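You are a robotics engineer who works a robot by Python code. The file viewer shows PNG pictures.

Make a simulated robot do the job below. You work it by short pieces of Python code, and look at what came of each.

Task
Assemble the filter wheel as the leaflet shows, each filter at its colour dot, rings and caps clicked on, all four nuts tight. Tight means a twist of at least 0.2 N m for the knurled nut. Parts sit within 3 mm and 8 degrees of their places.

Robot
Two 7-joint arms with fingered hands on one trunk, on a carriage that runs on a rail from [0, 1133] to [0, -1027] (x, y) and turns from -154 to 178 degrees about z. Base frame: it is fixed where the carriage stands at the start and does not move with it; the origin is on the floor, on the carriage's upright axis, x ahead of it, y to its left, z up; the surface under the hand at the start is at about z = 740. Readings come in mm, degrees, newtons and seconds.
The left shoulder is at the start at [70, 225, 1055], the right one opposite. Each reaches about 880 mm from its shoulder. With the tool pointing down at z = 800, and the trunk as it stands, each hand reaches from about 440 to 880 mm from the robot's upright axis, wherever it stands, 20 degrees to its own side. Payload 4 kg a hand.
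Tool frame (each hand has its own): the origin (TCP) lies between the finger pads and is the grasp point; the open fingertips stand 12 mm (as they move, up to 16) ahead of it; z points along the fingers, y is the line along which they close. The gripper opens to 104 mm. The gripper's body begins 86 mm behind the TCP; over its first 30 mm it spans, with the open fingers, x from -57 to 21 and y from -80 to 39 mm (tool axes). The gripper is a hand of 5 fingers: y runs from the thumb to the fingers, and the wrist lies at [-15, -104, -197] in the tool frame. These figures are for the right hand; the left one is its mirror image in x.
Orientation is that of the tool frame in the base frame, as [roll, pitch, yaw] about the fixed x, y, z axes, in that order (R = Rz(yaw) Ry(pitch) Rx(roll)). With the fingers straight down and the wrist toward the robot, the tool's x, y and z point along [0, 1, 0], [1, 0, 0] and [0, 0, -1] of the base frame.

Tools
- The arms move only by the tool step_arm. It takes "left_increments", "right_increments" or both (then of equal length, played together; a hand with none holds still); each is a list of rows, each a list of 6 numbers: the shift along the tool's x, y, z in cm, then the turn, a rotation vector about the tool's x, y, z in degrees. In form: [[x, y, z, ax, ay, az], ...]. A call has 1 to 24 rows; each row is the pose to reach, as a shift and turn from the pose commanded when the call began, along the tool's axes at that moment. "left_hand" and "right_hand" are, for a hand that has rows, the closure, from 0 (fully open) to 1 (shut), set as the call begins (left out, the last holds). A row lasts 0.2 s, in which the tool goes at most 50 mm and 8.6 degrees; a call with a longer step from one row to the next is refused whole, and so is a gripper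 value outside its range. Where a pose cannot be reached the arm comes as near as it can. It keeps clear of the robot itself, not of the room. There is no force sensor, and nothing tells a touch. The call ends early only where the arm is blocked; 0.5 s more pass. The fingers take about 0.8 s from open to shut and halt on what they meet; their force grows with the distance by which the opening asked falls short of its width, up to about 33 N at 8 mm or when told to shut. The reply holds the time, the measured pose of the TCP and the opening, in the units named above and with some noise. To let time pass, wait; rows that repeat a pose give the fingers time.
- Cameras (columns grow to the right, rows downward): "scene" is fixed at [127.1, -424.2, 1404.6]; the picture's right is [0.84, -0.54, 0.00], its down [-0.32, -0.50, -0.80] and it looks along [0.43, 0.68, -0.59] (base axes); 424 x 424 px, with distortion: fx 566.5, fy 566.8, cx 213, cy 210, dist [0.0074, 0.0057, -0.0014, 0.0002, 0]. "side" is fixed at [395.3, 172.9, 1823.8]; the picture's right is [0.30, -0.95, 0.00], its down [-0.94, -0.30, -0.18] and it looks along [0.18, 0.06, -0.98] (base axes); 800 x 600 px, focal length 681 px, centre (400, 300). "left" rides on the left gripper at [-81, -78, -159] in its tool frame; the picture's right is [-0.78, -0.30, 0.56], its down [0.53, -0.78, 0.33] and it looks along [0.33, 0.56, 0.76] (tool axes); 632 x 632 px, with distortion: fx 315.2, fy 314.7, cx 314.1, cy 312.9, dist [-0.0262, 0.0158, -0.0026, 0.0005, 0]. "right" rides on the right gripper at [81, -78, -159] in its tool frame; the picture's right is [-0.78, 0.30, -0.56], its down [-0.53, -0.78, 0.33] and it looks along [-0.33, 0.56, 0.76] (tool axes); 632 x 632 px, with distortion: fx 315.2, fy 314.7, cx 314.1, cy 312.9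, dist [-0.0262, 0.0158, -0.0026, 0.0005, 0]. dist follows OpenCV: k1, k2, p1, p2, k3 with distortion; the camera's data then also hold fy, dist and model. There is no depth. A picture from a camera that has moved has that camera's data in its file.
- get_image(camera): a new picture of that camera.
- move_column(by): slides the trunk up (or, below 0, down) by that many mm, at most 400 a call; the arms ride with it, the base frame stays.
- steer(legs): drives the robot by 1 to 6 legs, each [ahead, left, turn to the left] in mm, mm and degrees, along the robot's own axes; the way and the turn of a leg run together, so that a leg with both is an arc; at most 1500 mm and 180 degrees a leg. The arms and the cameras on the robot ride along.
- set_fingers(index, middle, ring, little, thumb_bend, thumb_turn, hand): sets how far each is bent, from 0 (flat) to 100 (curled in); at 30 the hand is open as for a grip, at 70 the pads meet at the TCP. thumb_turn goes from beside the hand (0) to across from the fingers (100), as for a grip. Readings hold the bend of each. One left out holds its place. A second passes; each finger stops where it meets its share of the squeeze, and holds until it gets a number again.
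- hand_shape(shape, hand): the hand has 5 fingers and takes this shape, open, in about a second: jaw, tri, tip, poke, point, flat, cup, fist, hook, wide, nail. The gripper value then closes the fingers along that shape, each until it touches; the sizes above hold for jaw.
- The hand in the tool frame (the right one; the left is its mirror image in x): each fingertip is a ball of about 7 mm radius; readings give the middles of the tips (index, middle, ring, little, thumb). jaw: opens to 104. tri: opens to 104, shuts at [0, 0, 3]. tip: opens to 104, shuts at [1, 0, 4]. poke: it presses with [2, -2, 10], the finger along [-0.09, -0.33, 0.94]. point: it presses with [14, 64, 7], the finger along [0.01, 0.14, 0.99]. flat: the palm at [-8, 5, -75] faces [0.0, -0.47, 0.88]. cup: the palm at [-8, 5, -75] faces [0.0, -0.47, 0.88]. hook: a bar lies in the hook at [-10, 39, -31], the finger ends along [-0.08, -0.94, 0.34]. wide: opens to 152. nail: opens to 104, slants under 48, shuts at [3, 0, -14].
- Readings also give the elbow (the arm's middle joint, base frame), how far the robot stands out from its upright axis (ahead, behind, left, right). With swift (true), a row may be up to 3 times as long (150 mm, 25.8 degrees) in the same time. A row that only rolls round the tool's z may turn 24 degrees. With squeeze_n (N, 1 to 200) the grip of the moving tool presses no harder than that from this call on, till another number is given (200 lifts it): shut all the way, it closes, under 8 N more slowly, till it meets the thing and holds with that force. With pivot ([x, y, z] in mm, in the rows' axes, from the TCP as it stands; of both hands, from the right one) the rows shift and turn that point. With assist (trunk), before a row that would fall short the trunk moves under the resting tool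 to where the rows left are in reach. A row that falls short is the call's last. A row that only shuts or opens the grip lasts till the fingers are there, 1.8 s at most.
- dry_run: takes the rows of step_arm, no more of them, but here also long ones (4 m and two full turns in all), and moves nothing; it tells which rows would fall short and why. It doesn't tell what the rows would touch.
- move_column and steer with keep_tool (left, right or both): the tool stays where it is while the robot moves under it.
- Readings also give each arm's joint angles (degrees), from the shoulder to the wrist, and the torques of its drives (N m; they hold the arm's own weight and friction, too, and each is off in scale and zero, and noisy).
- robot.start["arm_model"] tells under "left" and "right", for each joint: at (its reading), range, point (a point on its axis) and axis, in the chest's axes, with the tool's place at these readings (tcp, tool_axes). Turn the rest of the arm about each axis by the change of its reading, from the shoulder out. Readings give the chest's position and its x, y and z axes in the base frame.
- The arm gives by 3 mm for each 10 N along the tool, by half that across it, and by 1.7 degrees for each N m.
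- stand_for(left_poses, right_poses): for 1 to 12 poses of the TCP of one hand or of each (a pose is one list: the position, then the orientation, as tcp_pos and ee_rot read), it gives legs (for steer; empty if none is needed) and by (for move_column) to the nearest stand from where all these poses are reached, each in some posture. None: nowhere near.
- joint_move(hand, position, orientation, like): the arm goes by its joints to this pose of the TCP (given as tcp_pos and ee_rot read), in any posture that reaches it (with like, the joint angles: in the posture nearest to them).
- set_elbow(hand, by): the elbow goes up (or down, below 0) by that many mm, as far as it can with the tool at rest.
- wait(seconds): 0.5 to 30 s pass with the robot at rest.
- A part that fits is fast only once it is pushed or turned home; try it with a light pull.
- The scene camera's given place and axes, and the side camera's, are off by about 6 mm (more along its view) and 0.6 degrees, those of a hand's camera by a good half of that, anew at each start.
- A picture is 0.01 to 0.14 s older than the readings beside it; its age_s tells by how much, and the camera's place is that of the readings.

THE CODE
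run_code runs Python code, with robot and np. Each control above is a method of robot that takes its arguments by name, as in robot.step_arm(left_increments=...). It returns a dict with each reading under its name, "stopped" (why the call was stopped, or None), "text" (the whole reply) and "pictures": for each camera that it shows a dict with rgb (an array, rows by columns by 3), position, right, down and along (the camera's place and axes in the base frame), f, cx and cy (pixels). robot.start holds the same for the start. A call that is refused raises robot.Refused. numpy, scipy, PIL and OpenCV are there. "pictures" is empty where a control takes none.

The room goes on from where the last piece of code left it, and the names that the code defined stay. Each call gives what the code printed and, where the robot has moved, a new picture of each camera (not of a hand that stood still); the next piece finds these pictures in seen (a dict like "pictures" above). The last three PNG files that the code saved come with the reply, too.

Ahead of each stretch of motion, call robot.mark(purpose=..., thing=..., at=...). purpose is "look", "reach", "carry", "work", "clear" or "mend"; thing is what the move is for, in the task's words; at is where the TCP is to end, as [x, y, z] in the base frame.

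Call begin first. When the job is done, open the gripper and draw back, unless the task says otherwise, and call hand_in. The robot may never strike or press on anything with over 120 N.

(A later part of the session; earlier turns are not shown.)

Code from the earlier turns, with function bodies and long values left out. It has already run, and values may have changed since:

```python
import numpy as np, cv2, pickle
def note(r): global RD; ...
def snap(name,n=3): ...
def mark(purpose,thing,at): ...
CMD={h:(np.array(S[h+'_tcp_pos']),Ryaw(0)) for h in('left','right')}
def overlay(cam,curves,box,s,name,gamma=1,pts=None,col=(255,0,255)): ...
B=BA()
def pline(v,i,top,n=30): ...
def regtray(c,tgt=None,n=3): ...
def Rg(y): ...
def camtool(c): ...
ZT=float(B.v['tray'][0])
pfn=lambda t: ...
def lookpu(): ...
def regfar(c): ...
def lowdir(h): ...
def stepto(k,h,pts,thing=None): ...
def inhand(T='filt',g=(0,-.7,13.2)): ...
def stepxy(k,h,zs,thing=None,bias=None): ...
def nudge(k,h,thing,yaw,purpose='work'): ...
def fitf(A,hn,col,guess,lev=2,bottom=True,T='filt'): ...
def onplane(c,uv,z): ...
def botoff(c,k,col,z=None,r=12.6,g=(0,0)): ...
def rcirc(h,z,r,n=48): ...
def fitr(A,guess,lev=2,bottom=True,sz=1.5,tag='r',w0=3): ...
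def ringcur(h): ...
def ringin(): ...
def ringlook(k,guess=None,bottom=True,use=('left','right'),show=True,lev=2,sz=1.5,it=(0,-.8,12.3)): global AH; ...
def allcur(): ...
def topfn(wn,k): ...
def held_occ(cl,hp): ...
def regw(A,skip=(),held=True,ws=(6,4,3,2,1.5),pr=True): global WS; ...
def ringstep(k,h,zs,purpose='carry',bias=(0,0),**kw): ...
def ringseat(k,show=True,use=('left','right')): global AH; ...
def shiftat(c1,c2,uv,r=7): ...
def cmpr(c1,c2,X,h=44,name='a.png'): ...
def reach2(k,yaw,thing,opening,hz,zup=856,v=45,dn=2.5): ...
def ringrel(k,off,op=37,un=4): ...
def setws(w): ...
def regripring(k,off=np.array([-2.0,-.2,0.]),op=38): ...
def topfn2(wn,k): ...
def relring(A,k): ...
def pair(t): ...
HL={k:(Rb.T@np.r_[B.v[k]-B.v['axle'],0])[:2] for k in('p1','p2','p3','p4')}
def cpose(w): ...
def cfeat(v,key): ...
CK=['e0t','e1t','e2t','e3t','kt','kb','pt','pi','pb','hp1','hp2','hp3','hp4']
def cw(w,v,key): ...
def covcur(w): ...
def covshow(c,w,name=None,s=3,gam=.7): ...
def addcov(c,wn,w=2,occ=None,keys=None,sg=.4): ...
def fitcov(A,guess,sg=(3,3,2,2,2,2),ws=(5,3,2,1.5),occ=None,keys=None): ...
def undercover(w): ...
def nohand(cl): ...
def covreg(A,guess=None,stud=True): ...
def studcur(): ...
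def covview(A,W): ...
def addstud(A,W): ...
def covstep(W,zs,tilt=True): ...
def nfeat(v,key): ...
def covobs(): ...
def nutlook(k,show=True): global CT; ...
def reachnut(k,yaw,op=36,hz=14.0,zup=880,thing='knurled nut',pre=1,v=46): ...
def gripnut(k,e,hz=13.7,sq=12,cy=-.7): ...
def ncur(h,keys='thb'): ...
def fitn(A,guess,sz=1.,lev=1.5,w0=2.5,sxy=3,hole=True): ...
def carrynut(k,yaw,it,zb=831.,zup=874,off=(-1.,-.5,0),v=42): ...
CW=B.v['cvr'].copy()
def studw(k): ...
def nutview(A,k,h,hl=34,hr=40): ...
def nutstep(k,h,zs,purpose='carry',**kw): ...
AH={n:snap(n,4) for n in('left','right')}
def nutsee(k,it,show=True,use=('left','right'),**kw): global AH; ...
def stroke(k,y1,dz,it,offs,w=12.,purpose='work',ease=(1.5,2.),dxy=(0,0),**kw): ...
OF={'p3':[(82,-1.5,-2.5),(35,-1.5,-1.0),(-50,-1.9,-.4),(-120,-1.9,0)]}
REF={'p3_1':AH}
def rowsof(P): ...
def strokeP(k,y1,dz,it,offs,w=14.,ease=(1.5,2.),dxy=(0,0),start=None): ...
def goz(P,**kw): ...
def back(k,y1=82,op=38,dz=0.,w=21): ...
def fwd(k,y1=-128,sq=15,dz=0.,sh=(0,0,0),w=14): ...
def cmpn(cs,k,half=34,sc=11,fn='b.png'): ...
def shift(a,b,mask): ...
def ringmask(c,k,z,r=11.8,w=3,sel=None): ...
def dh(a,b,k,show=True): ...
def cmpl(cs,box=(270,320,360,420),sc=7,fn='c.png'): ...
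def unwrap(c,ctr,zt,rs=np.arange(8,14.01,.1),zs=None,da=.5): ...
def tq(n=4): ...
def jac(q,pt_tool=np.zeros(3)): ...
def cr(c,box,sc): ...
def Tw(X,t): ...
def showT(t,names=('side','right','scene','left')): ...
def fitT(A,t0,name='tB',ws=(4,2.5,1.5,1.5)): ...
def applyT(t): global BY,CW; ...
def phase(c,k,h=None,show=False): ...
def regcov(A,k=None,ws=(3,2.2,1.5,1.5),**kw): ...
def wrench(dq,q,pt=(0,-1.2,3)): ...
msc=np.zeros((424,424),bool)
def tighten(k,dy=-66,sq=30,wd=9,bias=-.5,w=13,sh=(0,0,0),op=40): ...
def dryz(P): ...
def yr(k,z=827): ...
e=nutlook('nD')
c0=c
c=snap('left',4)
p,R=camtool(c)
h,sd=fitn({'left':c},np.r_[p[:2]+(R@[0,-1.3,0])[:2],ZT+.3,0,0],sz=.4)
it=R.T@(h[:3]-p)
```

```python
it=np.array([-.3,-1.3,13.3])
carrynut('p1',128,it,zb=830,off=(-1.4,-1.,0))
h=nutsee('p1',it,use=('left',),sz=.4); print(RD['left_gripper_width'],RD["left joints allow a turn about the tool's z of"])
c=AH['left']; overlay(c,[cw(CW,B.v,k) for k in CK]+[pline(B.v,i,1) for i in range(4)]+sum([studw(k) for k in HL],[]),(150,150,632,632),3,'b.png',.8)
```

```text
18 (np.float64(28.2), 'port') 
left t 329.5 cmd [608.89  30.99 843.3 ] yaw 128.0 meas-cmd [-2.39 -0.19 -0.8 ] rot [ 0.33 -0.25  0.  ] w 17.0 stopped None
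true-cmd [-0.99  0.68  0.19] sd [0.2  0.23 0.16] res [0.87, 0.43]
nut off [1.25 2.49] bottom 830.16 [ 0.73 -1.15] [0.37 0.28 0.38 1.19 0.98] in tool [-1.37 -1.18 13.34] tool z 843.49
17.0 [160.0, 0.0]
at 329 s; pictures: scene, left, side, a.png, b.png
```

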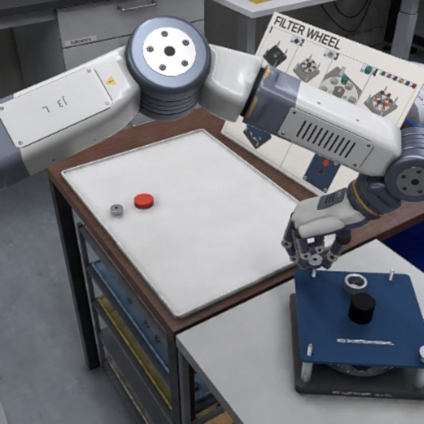

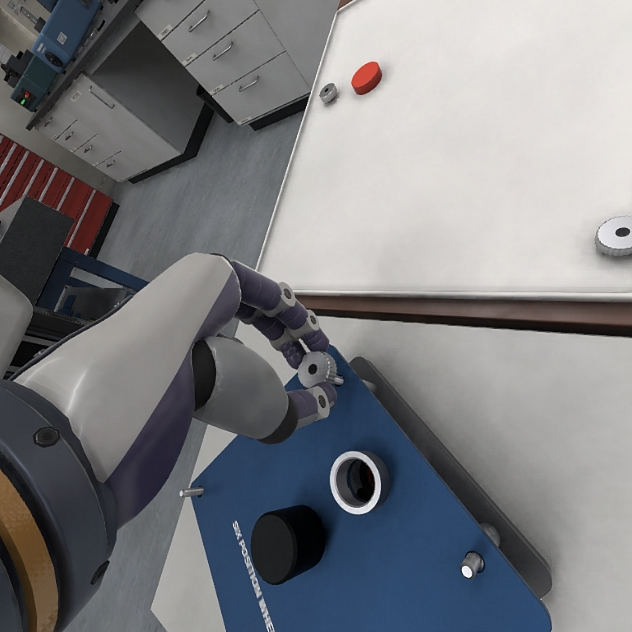

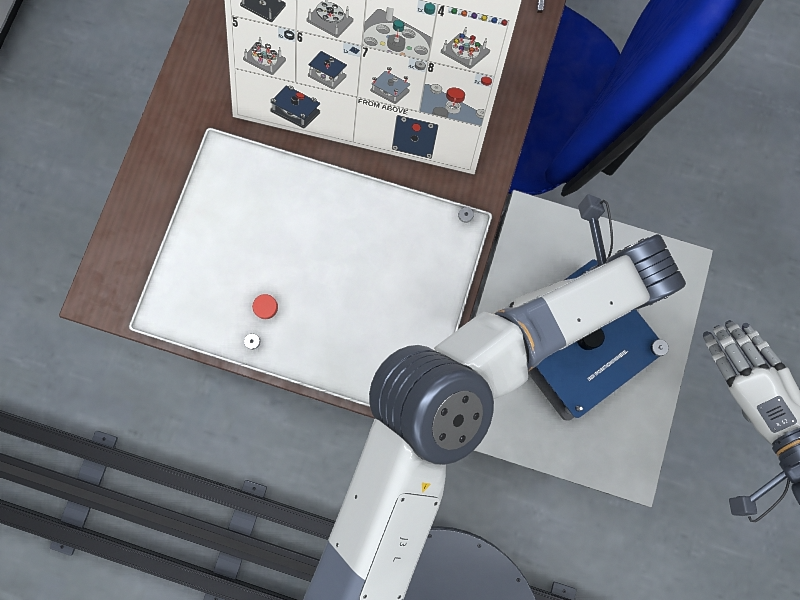

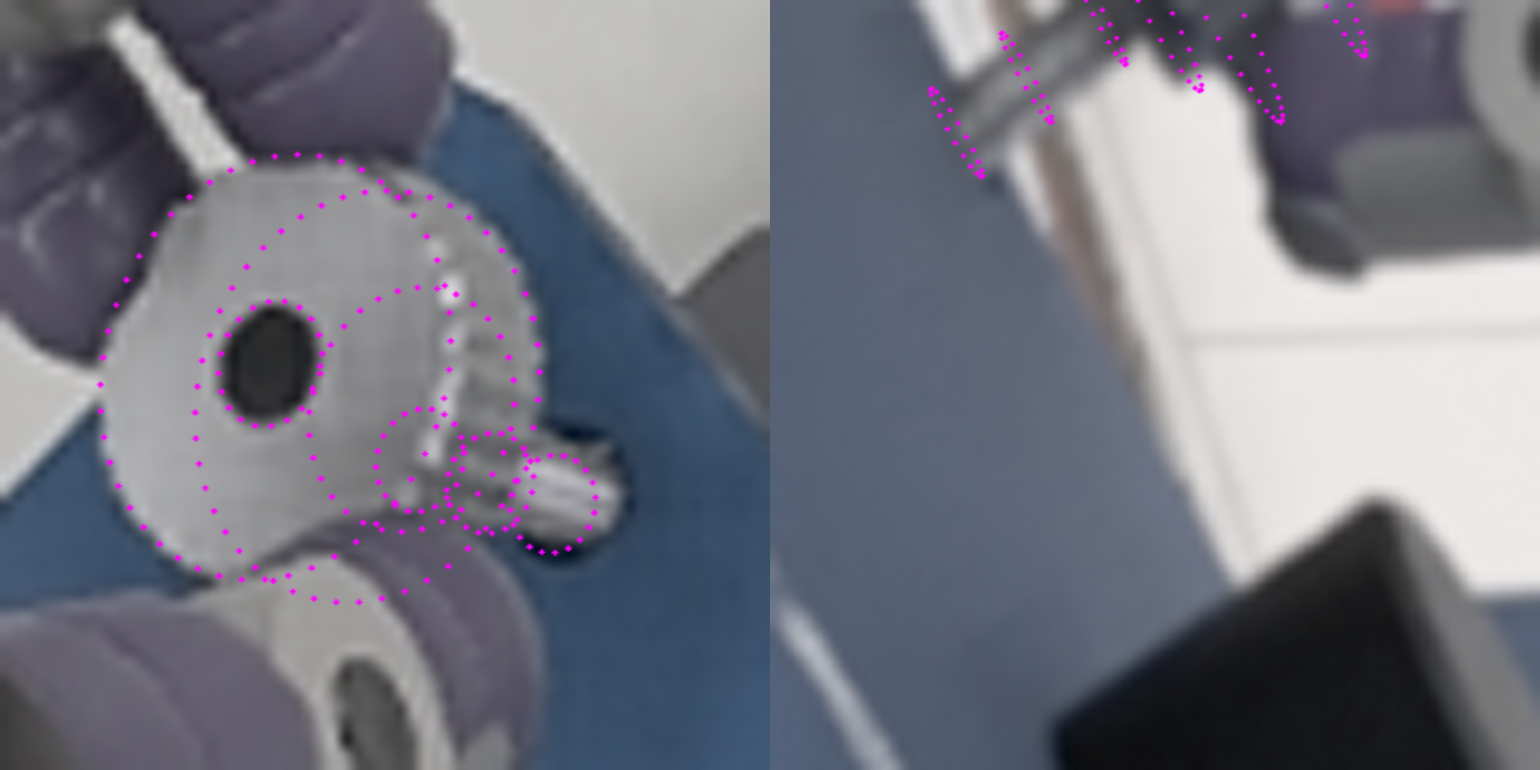

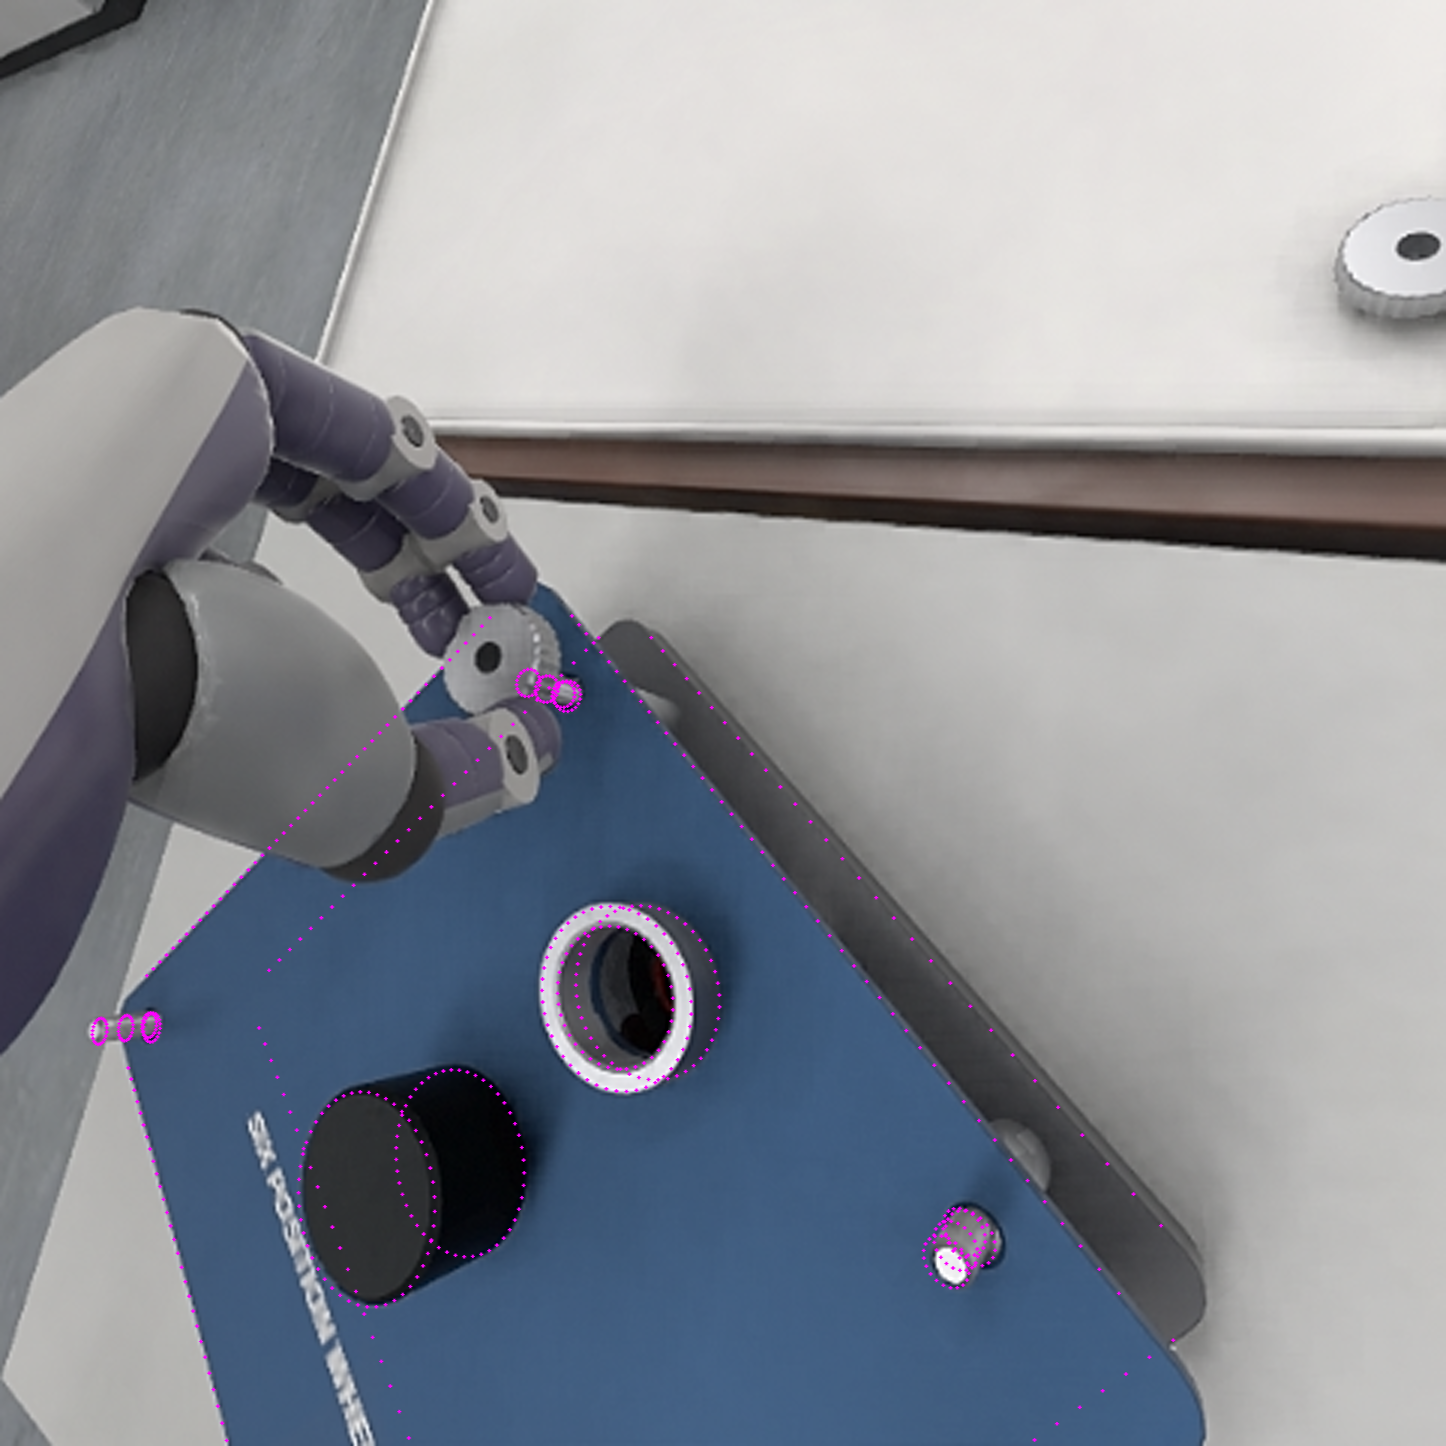

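```python
it=np.array([-1.3,-1.2,13.3])
nutstep('p1',h+np.r_[0,.2,0,0,0],[828.2,828.2])
h=nutsee('p1',it,use=('left',),sz=.4)
```

```text
left t 330.0 cmd [607.64  28.29 841.34] yaw 128.0 meas-cmd [-0.94  0.11 -0.24] rot [ 0.33 -0.25  0.  ] w 17.0 stopped None
true-cmd [-1.    0.78 -0.  ] sd [0.19 0.23 0.15] res [0.83, 0.36]
nut off [ 0.32 -0.21] bottom 827.87 [ 0.68 -1.56] [0.37 0.27 0.38 1.18 1.  ] in tool [-1.55 -1.45 13.48] tool z 841.34
at 330 s; pictures: scene, side, a.png
```

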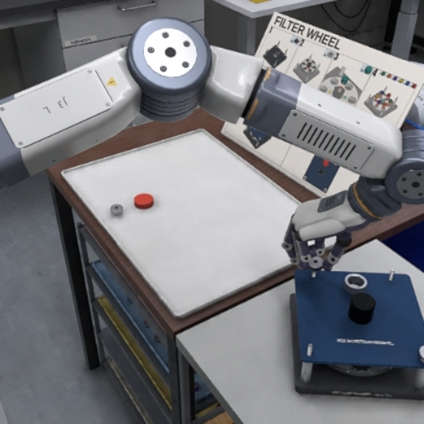

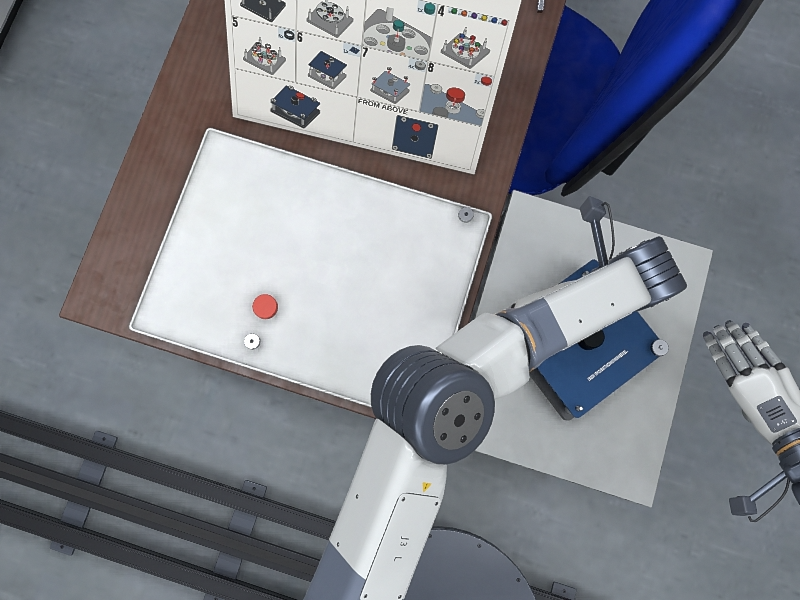

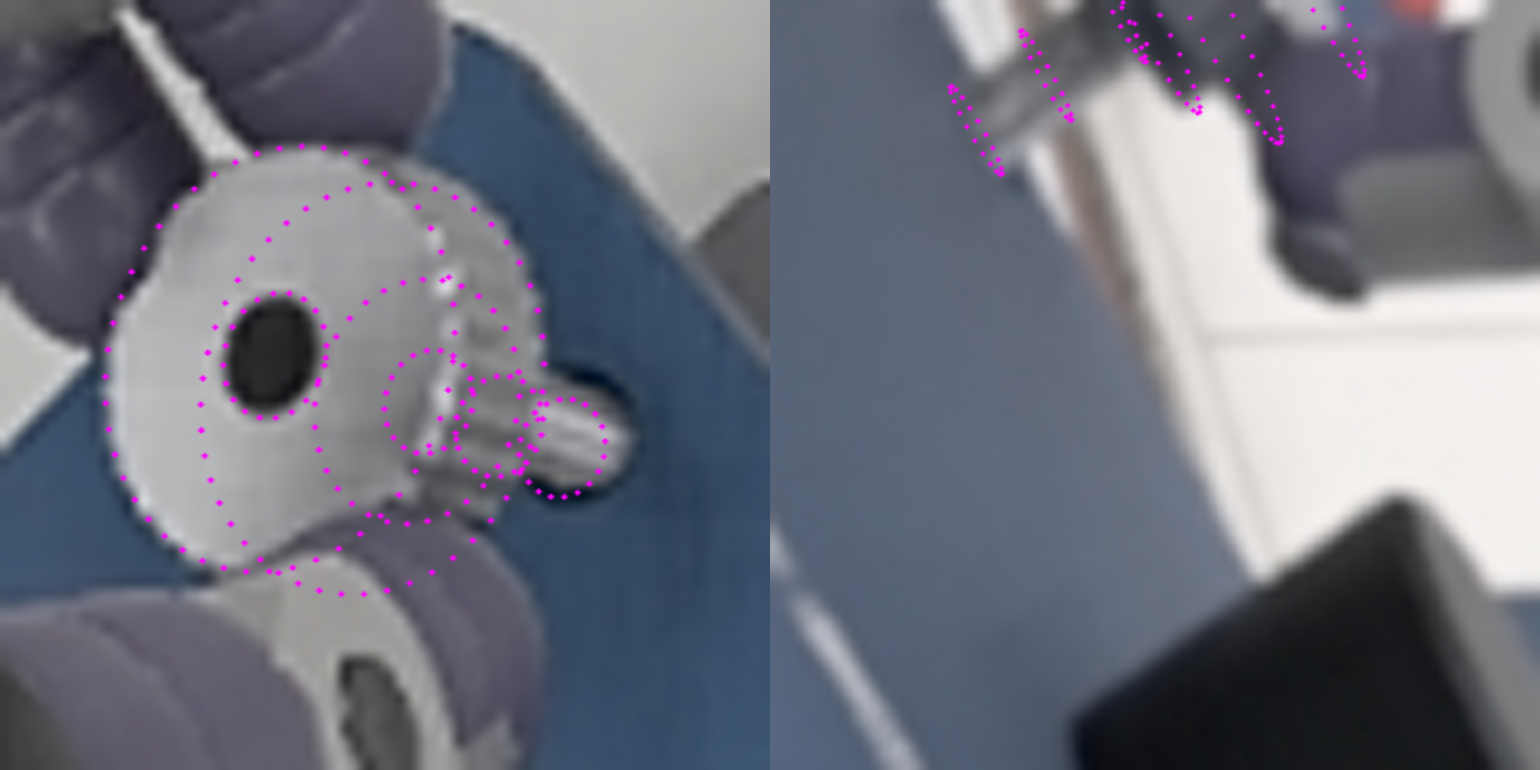

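```python
it=np.array([-1.5,-1.4,13.4])
nutstep('p1',h,[826.5,824.5,822.5,821.5])
h=nutsee('p1',it,use=('left',),sz=.6); print(RD['left_joint torques'])
```

```text
left t 331.3 cmd [607.32  28.51 834.97] yaw 128.0 meas-cmd [-1.02 -1.31 -0.47] rot [ 0.33 -0.25  0.  ] w 17.0 stopped None
true-cmd [-0.53  0.13  0.52] sd [0.18 0.22 0.15] res [0.87, 0.41]
nut off [0.46 0.02] bottom 821.74 [ 1.08 -1.9 ] [0.47 0.28 0.54 1.2  1.03] in tool [-1.94 -0.9  13.76] tool z 835.49
[19.1, -0.88, 4.25, -3.23, 0.47, -0.54, -0.14]
at 331 s; pictures: scene, left, side, a.png
```

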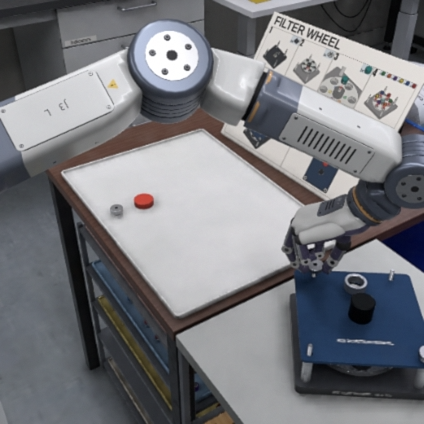

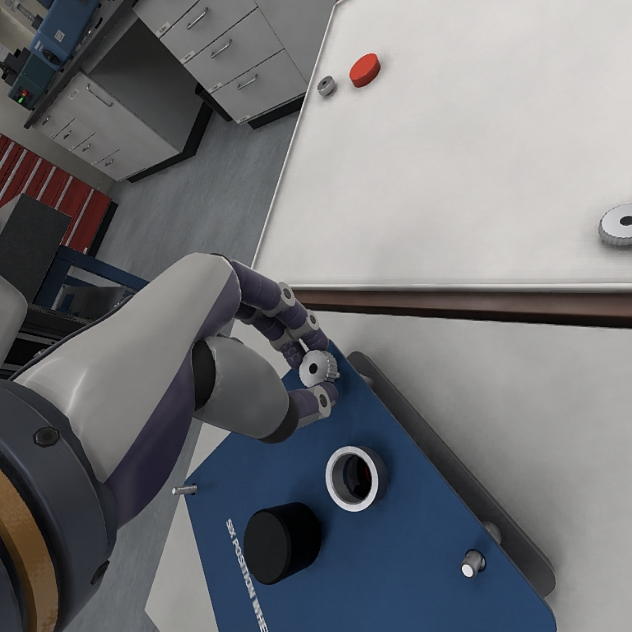

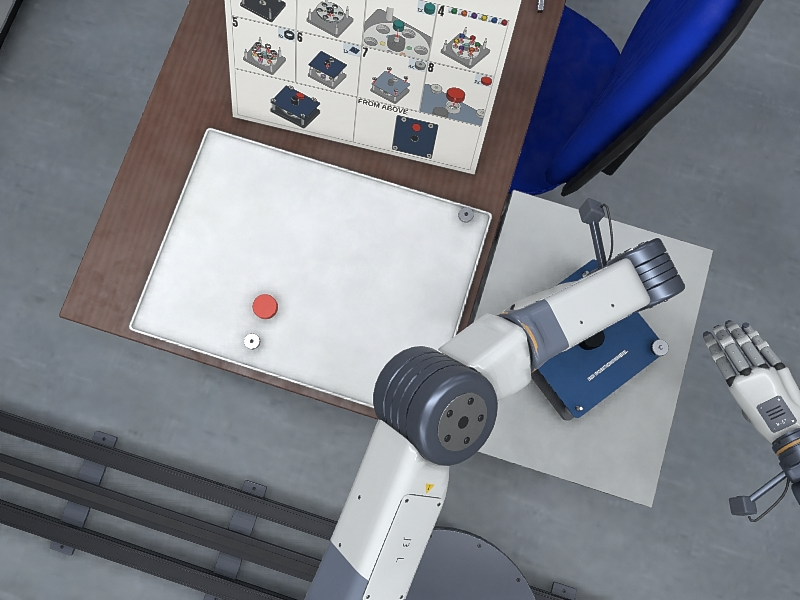

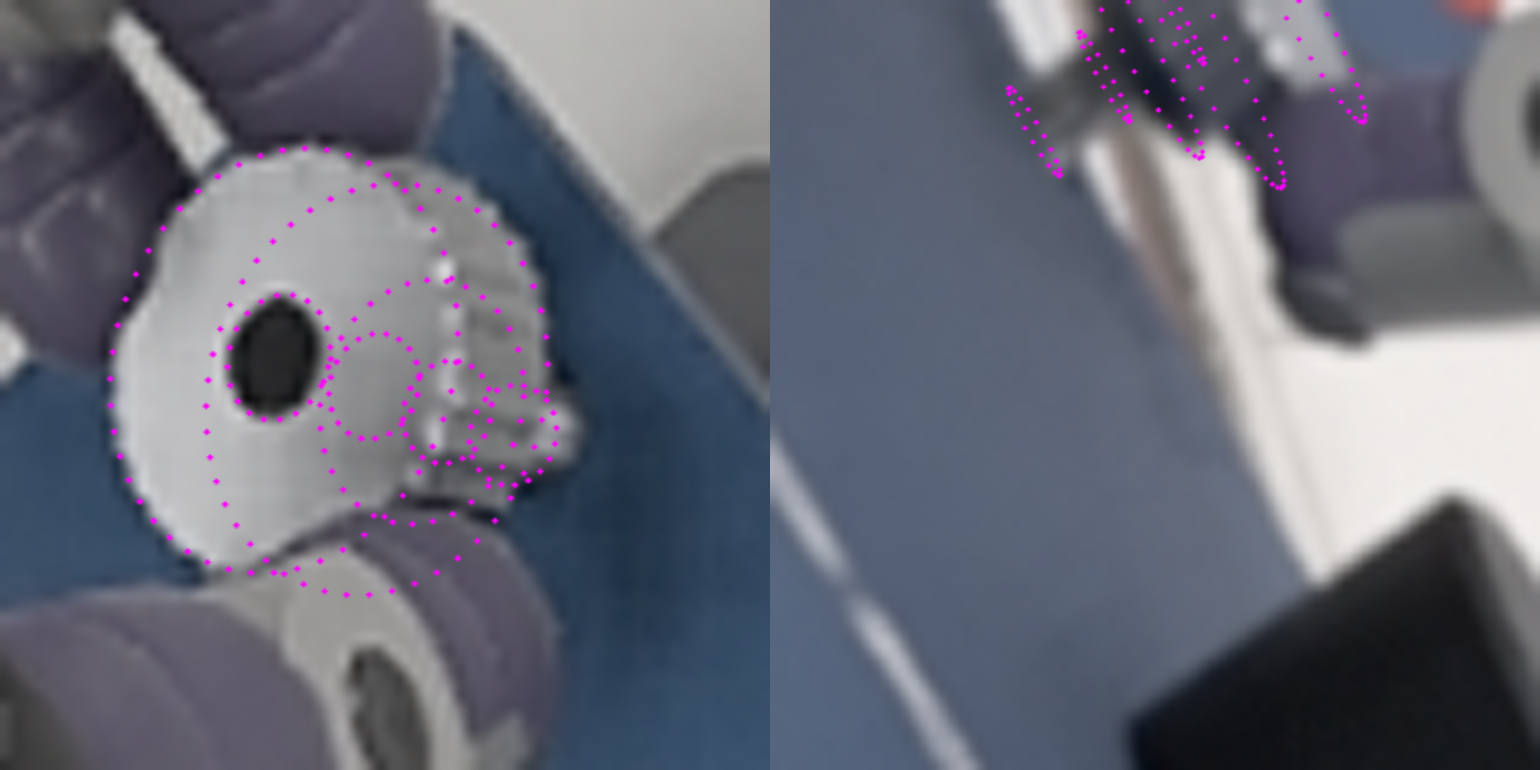

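```python
OF['p1']=[(128,-.6,.2),(80,-1.3,-.6),(0,-1.5,-.8),(-90,-1.5,-.5),(-160,-1.2,-.3)]
p0,R0=CMD['left']; it=np.array([-1.7,-1.1,13.6])
Pd=[(p0+[0,0,z-p0[2]],R0) for z in (831.5,828,826.2)]
P=Pd+strokeP('p1',-156,-.6,it,OF['p1'],w=15.5,start=Pd[-1]); print(len(P)); assert len(P)<=24
S0=snap('scene',2)
mark('work','knurled nut',P[-1][0]); goz(P); print(RD['left_joint torques'],RD['left_fingertips'][:2],RD['left_fingertips'][4])
h=nutsee('p1',it,use=('left',),sz=.6); print(shift(S0,snap('scene',2),msc))
```

```text
23
left t 336.4 cmd [609.43  27.46 825.6 ] yaw -156.0 meas-cmd [-0.93  0.04  0.8 ] rot [-0.46 -0.2   0.3 ] w 17.3 stopped None
[19.0, -1.18, 4.79, -0.51, 0.77, -0.09, -0.09] [[-8.2, 13.5, 4.2], [8.1, 12.2, 3.3]] [-0.3, -19.0, 3.0]
true-cmd [-0.89  0.86  0.98] sd [0.41 0.45 0.26] res [0.24, 0.36]
nut off [0.87 1.05] bottom 813.36 [ 0.2 -0.4] [0.31 0.46 0.54 1.   1.21] in tool [-1.42 -1.51 13.22] tool z 826.58
(array([-0.06, -0.02]), np.float64(2.3845260603079748))
at 336 s; pictures: scene, left, side, a.png
```

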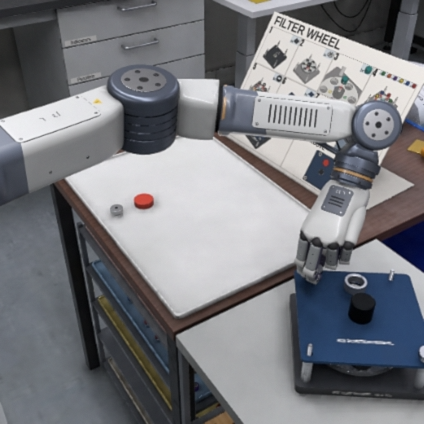

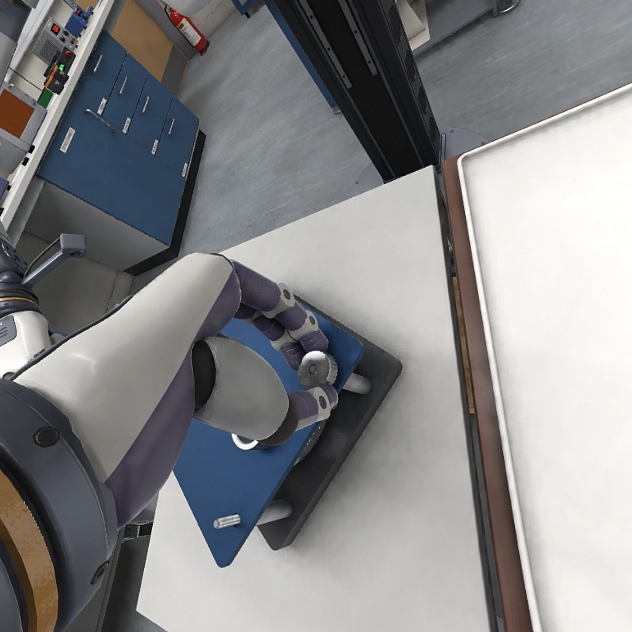

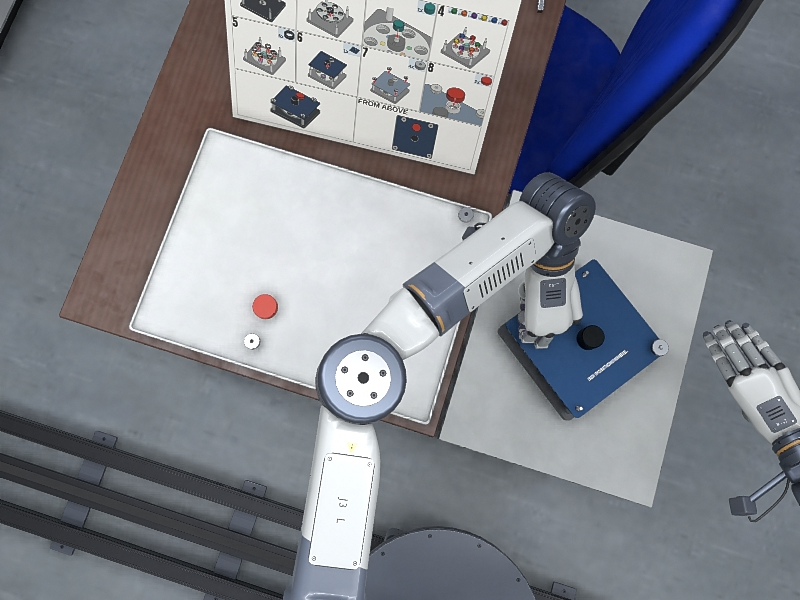

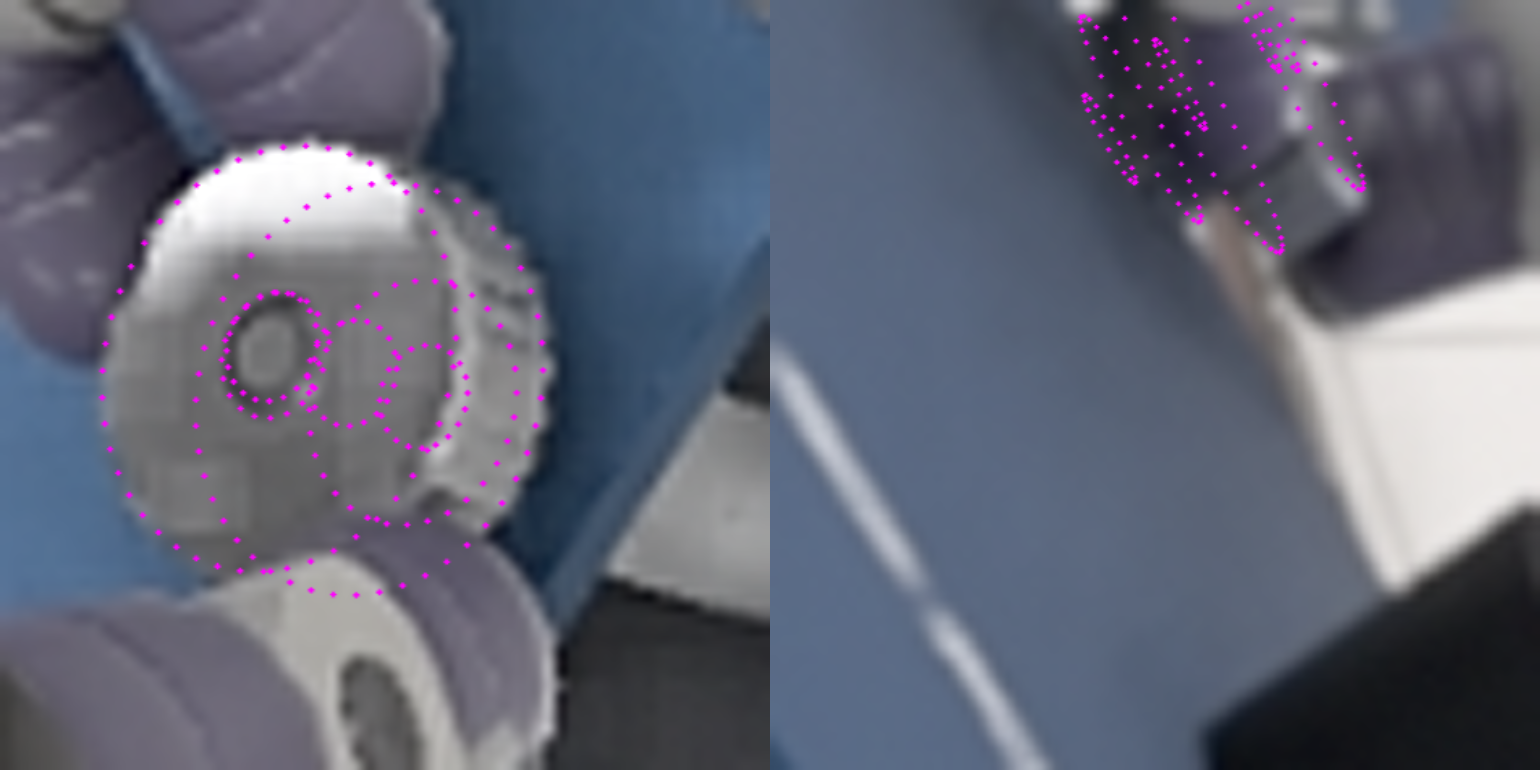

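```python
def hz(A,k):
    pass
def cyc(k,ya,yb,sq=10,zt=None,op=34,wf=16,use=('left',),cy=-1.4):
    back(k,y1=ya,op=op,w=22)
    p0,R0=CMD['left']; h=nutsee(k,np.array([0,-1.3,p0[2]-NB[k]]),sz=.5,use=use,show=False); REF.setdefault(k,[]).append(AH)
    p,R=camtool(AH['left']); e=R.T@(h[:3]-p); sh=np.r_[e[0],e[1]-cy,0]; assert np.abs(sh).max()<3.5,sh
    dz=(zt-p[2]) if zt else 0
    fwd(k,y1=yb,sq=sq,dz=dz,sh=sh,w=wf); NB[k]-=(ya-yb)/360
    print('base shift',shift(S0,snap('scene',2),msc)[0])
NB={'p1':812.7}
cyc('p1',128,-156,zt=825.2)
h=nutsee('p1',np.array([0,-1.3,13.]),use=('left',),sz=.6)
```

```text
left t 340.1 cmd [608.39  29.89 825.6 ] yaw 128.0 meas-cmd [-0.89 -1.99 -0.9 ] rot [ 0.04 -0.22 -0.  ] w 34.1 stopped None
true-cmd [-0.49 -0.86  0.26] sd [0.16 0.21 0.14] res [0.98, 0.35]
nut off [0.44 0.87] bottom 813.38 [-0.14 -0.95] [0.41 0.25 0.45 1.11 0.92] in tool [-1.38  0.14 12.48] tool z 825.86
left t 345.0 cmd [608.65  28.97 824.94] yaw -156.0 meas-cmd [-0.75 -0.87 -0.14] rot [-0.1  -0.26  0.  ] w 16.1 stopped None
[[-8.3, 11.8, 4.0], [8.7, 11.7, 2.5]] [-1.0, -19.9, 2.9] [21.03, -1.09, 5.2, -0.53, 0.71, 0.01, -0.01]
base shift [-0.06 -0.03]
true-cmd [-1.9   0.56 -1.15] sd [0.4  0.44 0.26] res [0.24, 0.32]
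nut off [0.   0.49] bottom 811.29 [-0.14 -0.38] [0.32 0.47 0.54 1.03 1.3 ] in tool [ 0.59 -1.58 12.51] tool z 823.79
at 345 s; pictures: scene, side, a.png
```

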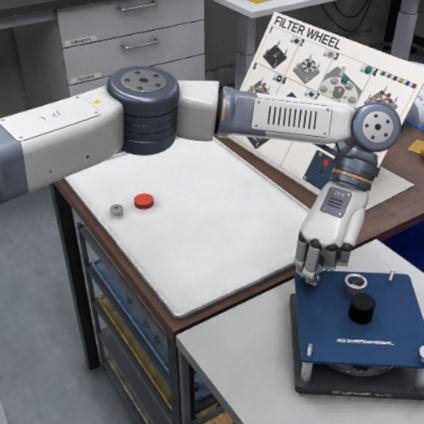

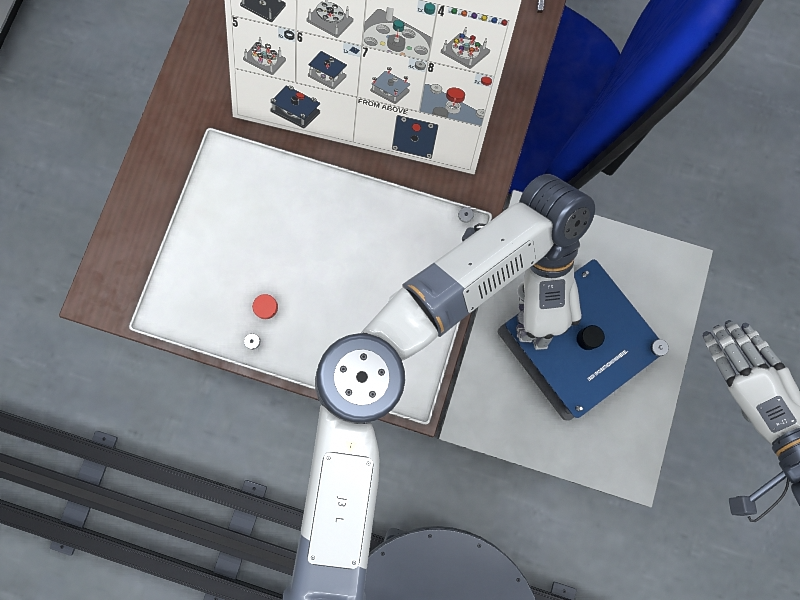

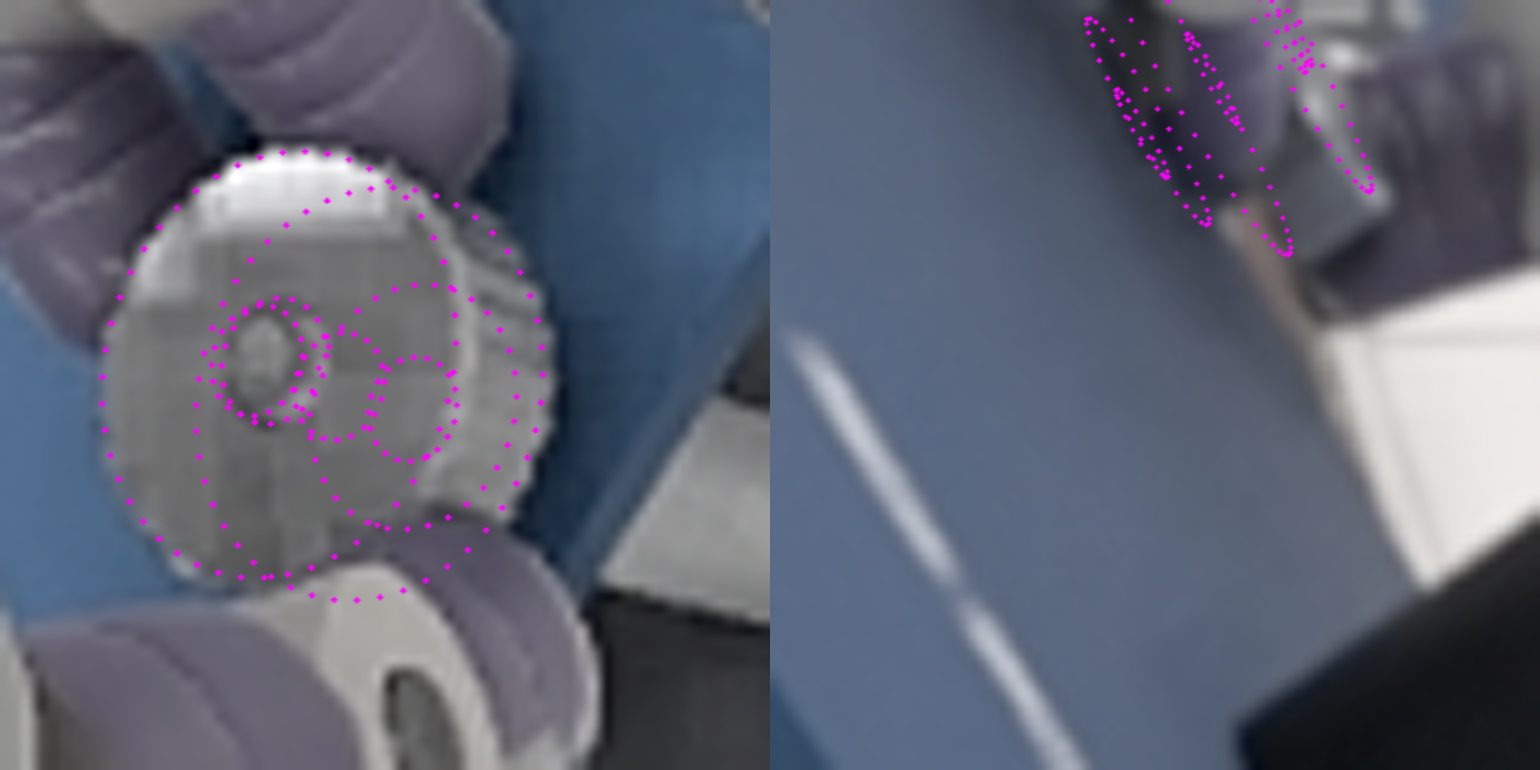

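```python
OF['p1']=[(128,-1.0,-1.5),(80,-1.3,-.8),(0,-1.5,-.8),(-90,-1.5,-.5),(-160,-1.5,-.2)]
cyc('p1',128,-156,zt=824.7)
h=nutsee('p1',np.array([0,-1.3,13.]),use=('left',),sz=.6,show=False); cmpl([a['left'] for a in REF['p1']]+[AH['left']],box=(285,340,350,405),sc=8)
```

```text
left t 348.7 cmd [608.79  31.59 824.94] yaw 128.0 meas-cmd [-0.59 -0.29 -0.74] rot [ 0.26 -0.17  0.  ] w 36.4 stopped None
true-cmd [-0.67 -0.03 -0.31] sd [0.16 0.21 0.14] res [0.76, 0.41]
nut off [-0.01  1.1 ] bottom 812.11 [0.58 0.35] [0.41 0.25 0.45 1.13 0.95] in tool [ 0.58 -1.28 12.52] tool z 824.63
left t 354.9 cmd [608.93  28.88 825.01] yaw -156.0 meas-cmd [-1.93 -0.08 -0.21] rot [-0.14 -0.17  0.2 ] w 16.1 stopped None
[[-8.9, 13.5, 3.6], [9.1, 11.7, 3.9]] [-0.6, -19.0, 3.1] [21.54, -0.64, 5.31, -0.57, 0.54, -0.03, 0.0]
base shift [-0.05 -0.02]
true-cmd [-1.55  0.53 -0.84] sd [0.41 0.44 0.26] res [0.28, 0.34]
nut off [0.45 1.15] bottom 811.32 [ 0.02 -0.35] [0.31 0.46 0.54 1.04 1.25] in tool [-0.2  -1.74 12.86] tool z 824.18
at 355 s; pictures: scene, side, c.png
```

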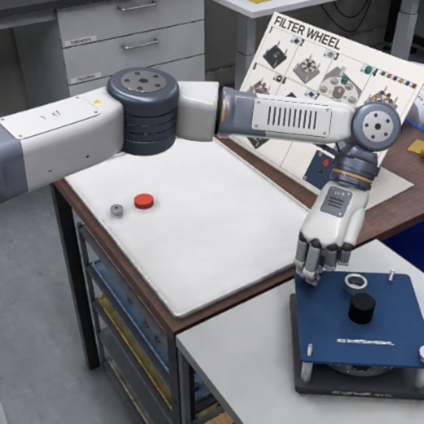

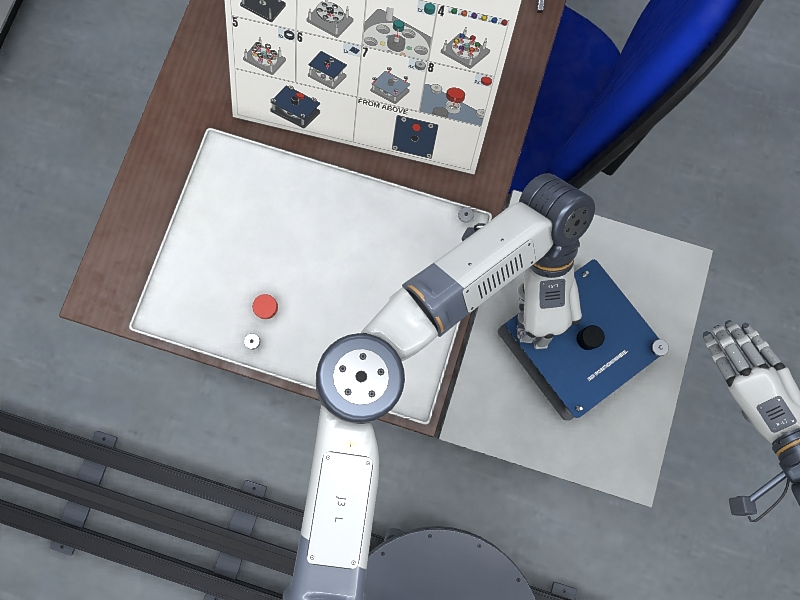

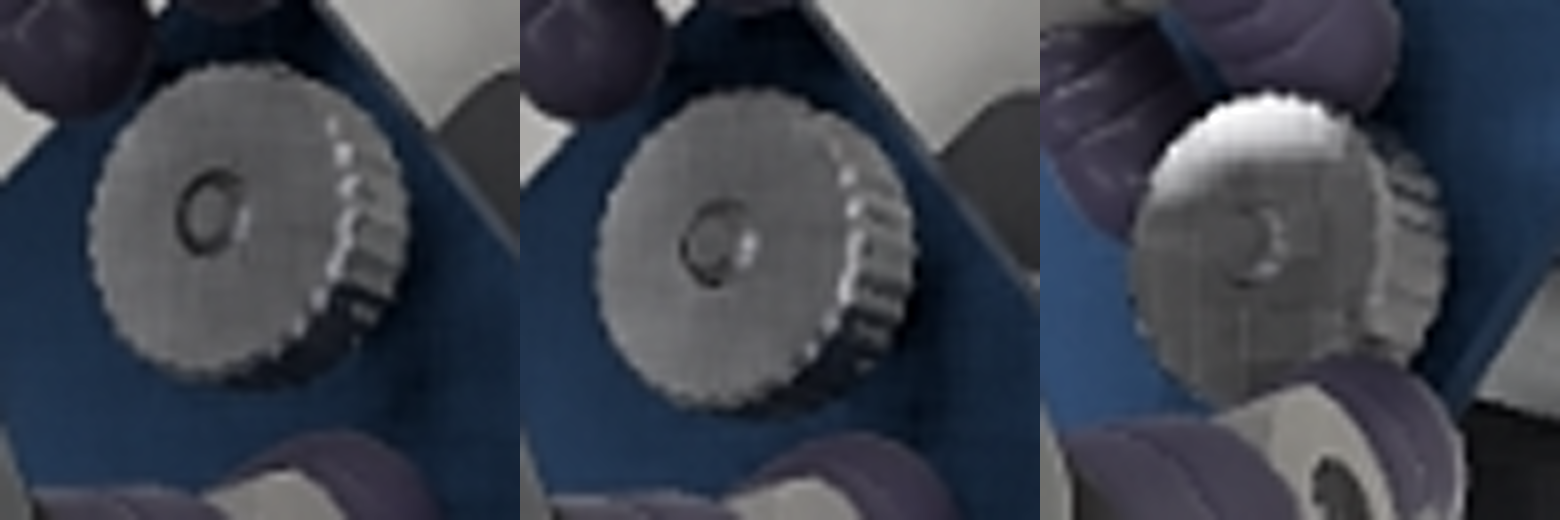

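```python
cyc('p1',130,-160,zt=824.5,sq=11)
h=nutsee('p1',np.array([0,-1.3,13.5]),use=('left',),sz=.6,show=False); cmpl([a['left'] for a in REF['p1'][1:]]+[AH['left']],box=(280,335,355,410),sc=7)
def scn(k,n=6,half=16,sc=14):
    c=snap('scene',n); B.setc(c); u=c.proj(np.array([[*B.v[k],818.]]))[0]; return cr(c,(int(u[0])-half,int(u[1])-half,int(u[0])+half,int(u[1])+half),sc)
```

```text
left t 358.9 cmd [608.75  31.57 825.01] yaw 130.0 meas-cmd [-0.75 -0.67 -0.31] rot [-0.  -0.  -0.2] w 34.5 stopped None
true-cmd [-0.18  0.11  0.22] sd [0.16 0.22 0.14] res [1.06, 0.37]
nut off [0.13 0.84] bottom 811.76 [0.22 0.13] [0.41 0.25 0.45 1.13 0.95] in tool [ 1.07 -1.35 13.48] tool z 825.24
left t 363.9 cmd [608.9   28.94 824.28] yaw -160.0 meas-cmd [-1.8  -2.14 -0.78] rot [-0.16  0.15 -0.1 ] w 13.0 stopped None
[[-9.9, 12.1, 4.6], [8.9, 9.5, 2.5]] [-1.6, -17.2, 1.5] [21.3, 0.86, 5.26, -0.95, 0.24, -0.36, 0.05]
base shift [-0.05  0.01]
true-cmd [-2.56  2.91  2.46] sd [0.4  0.49 0.7 ] res [0.16, 0.34]
nut off [-0.88  3.69] bottom 813.38 [-0.36 -0.56] [0.34 0.47 0.55 1.13 1.35] in tool [-0.49 -1.62 13.35] tool z 826.73
at 364 s; pictures: scene, left, side, c.png
```

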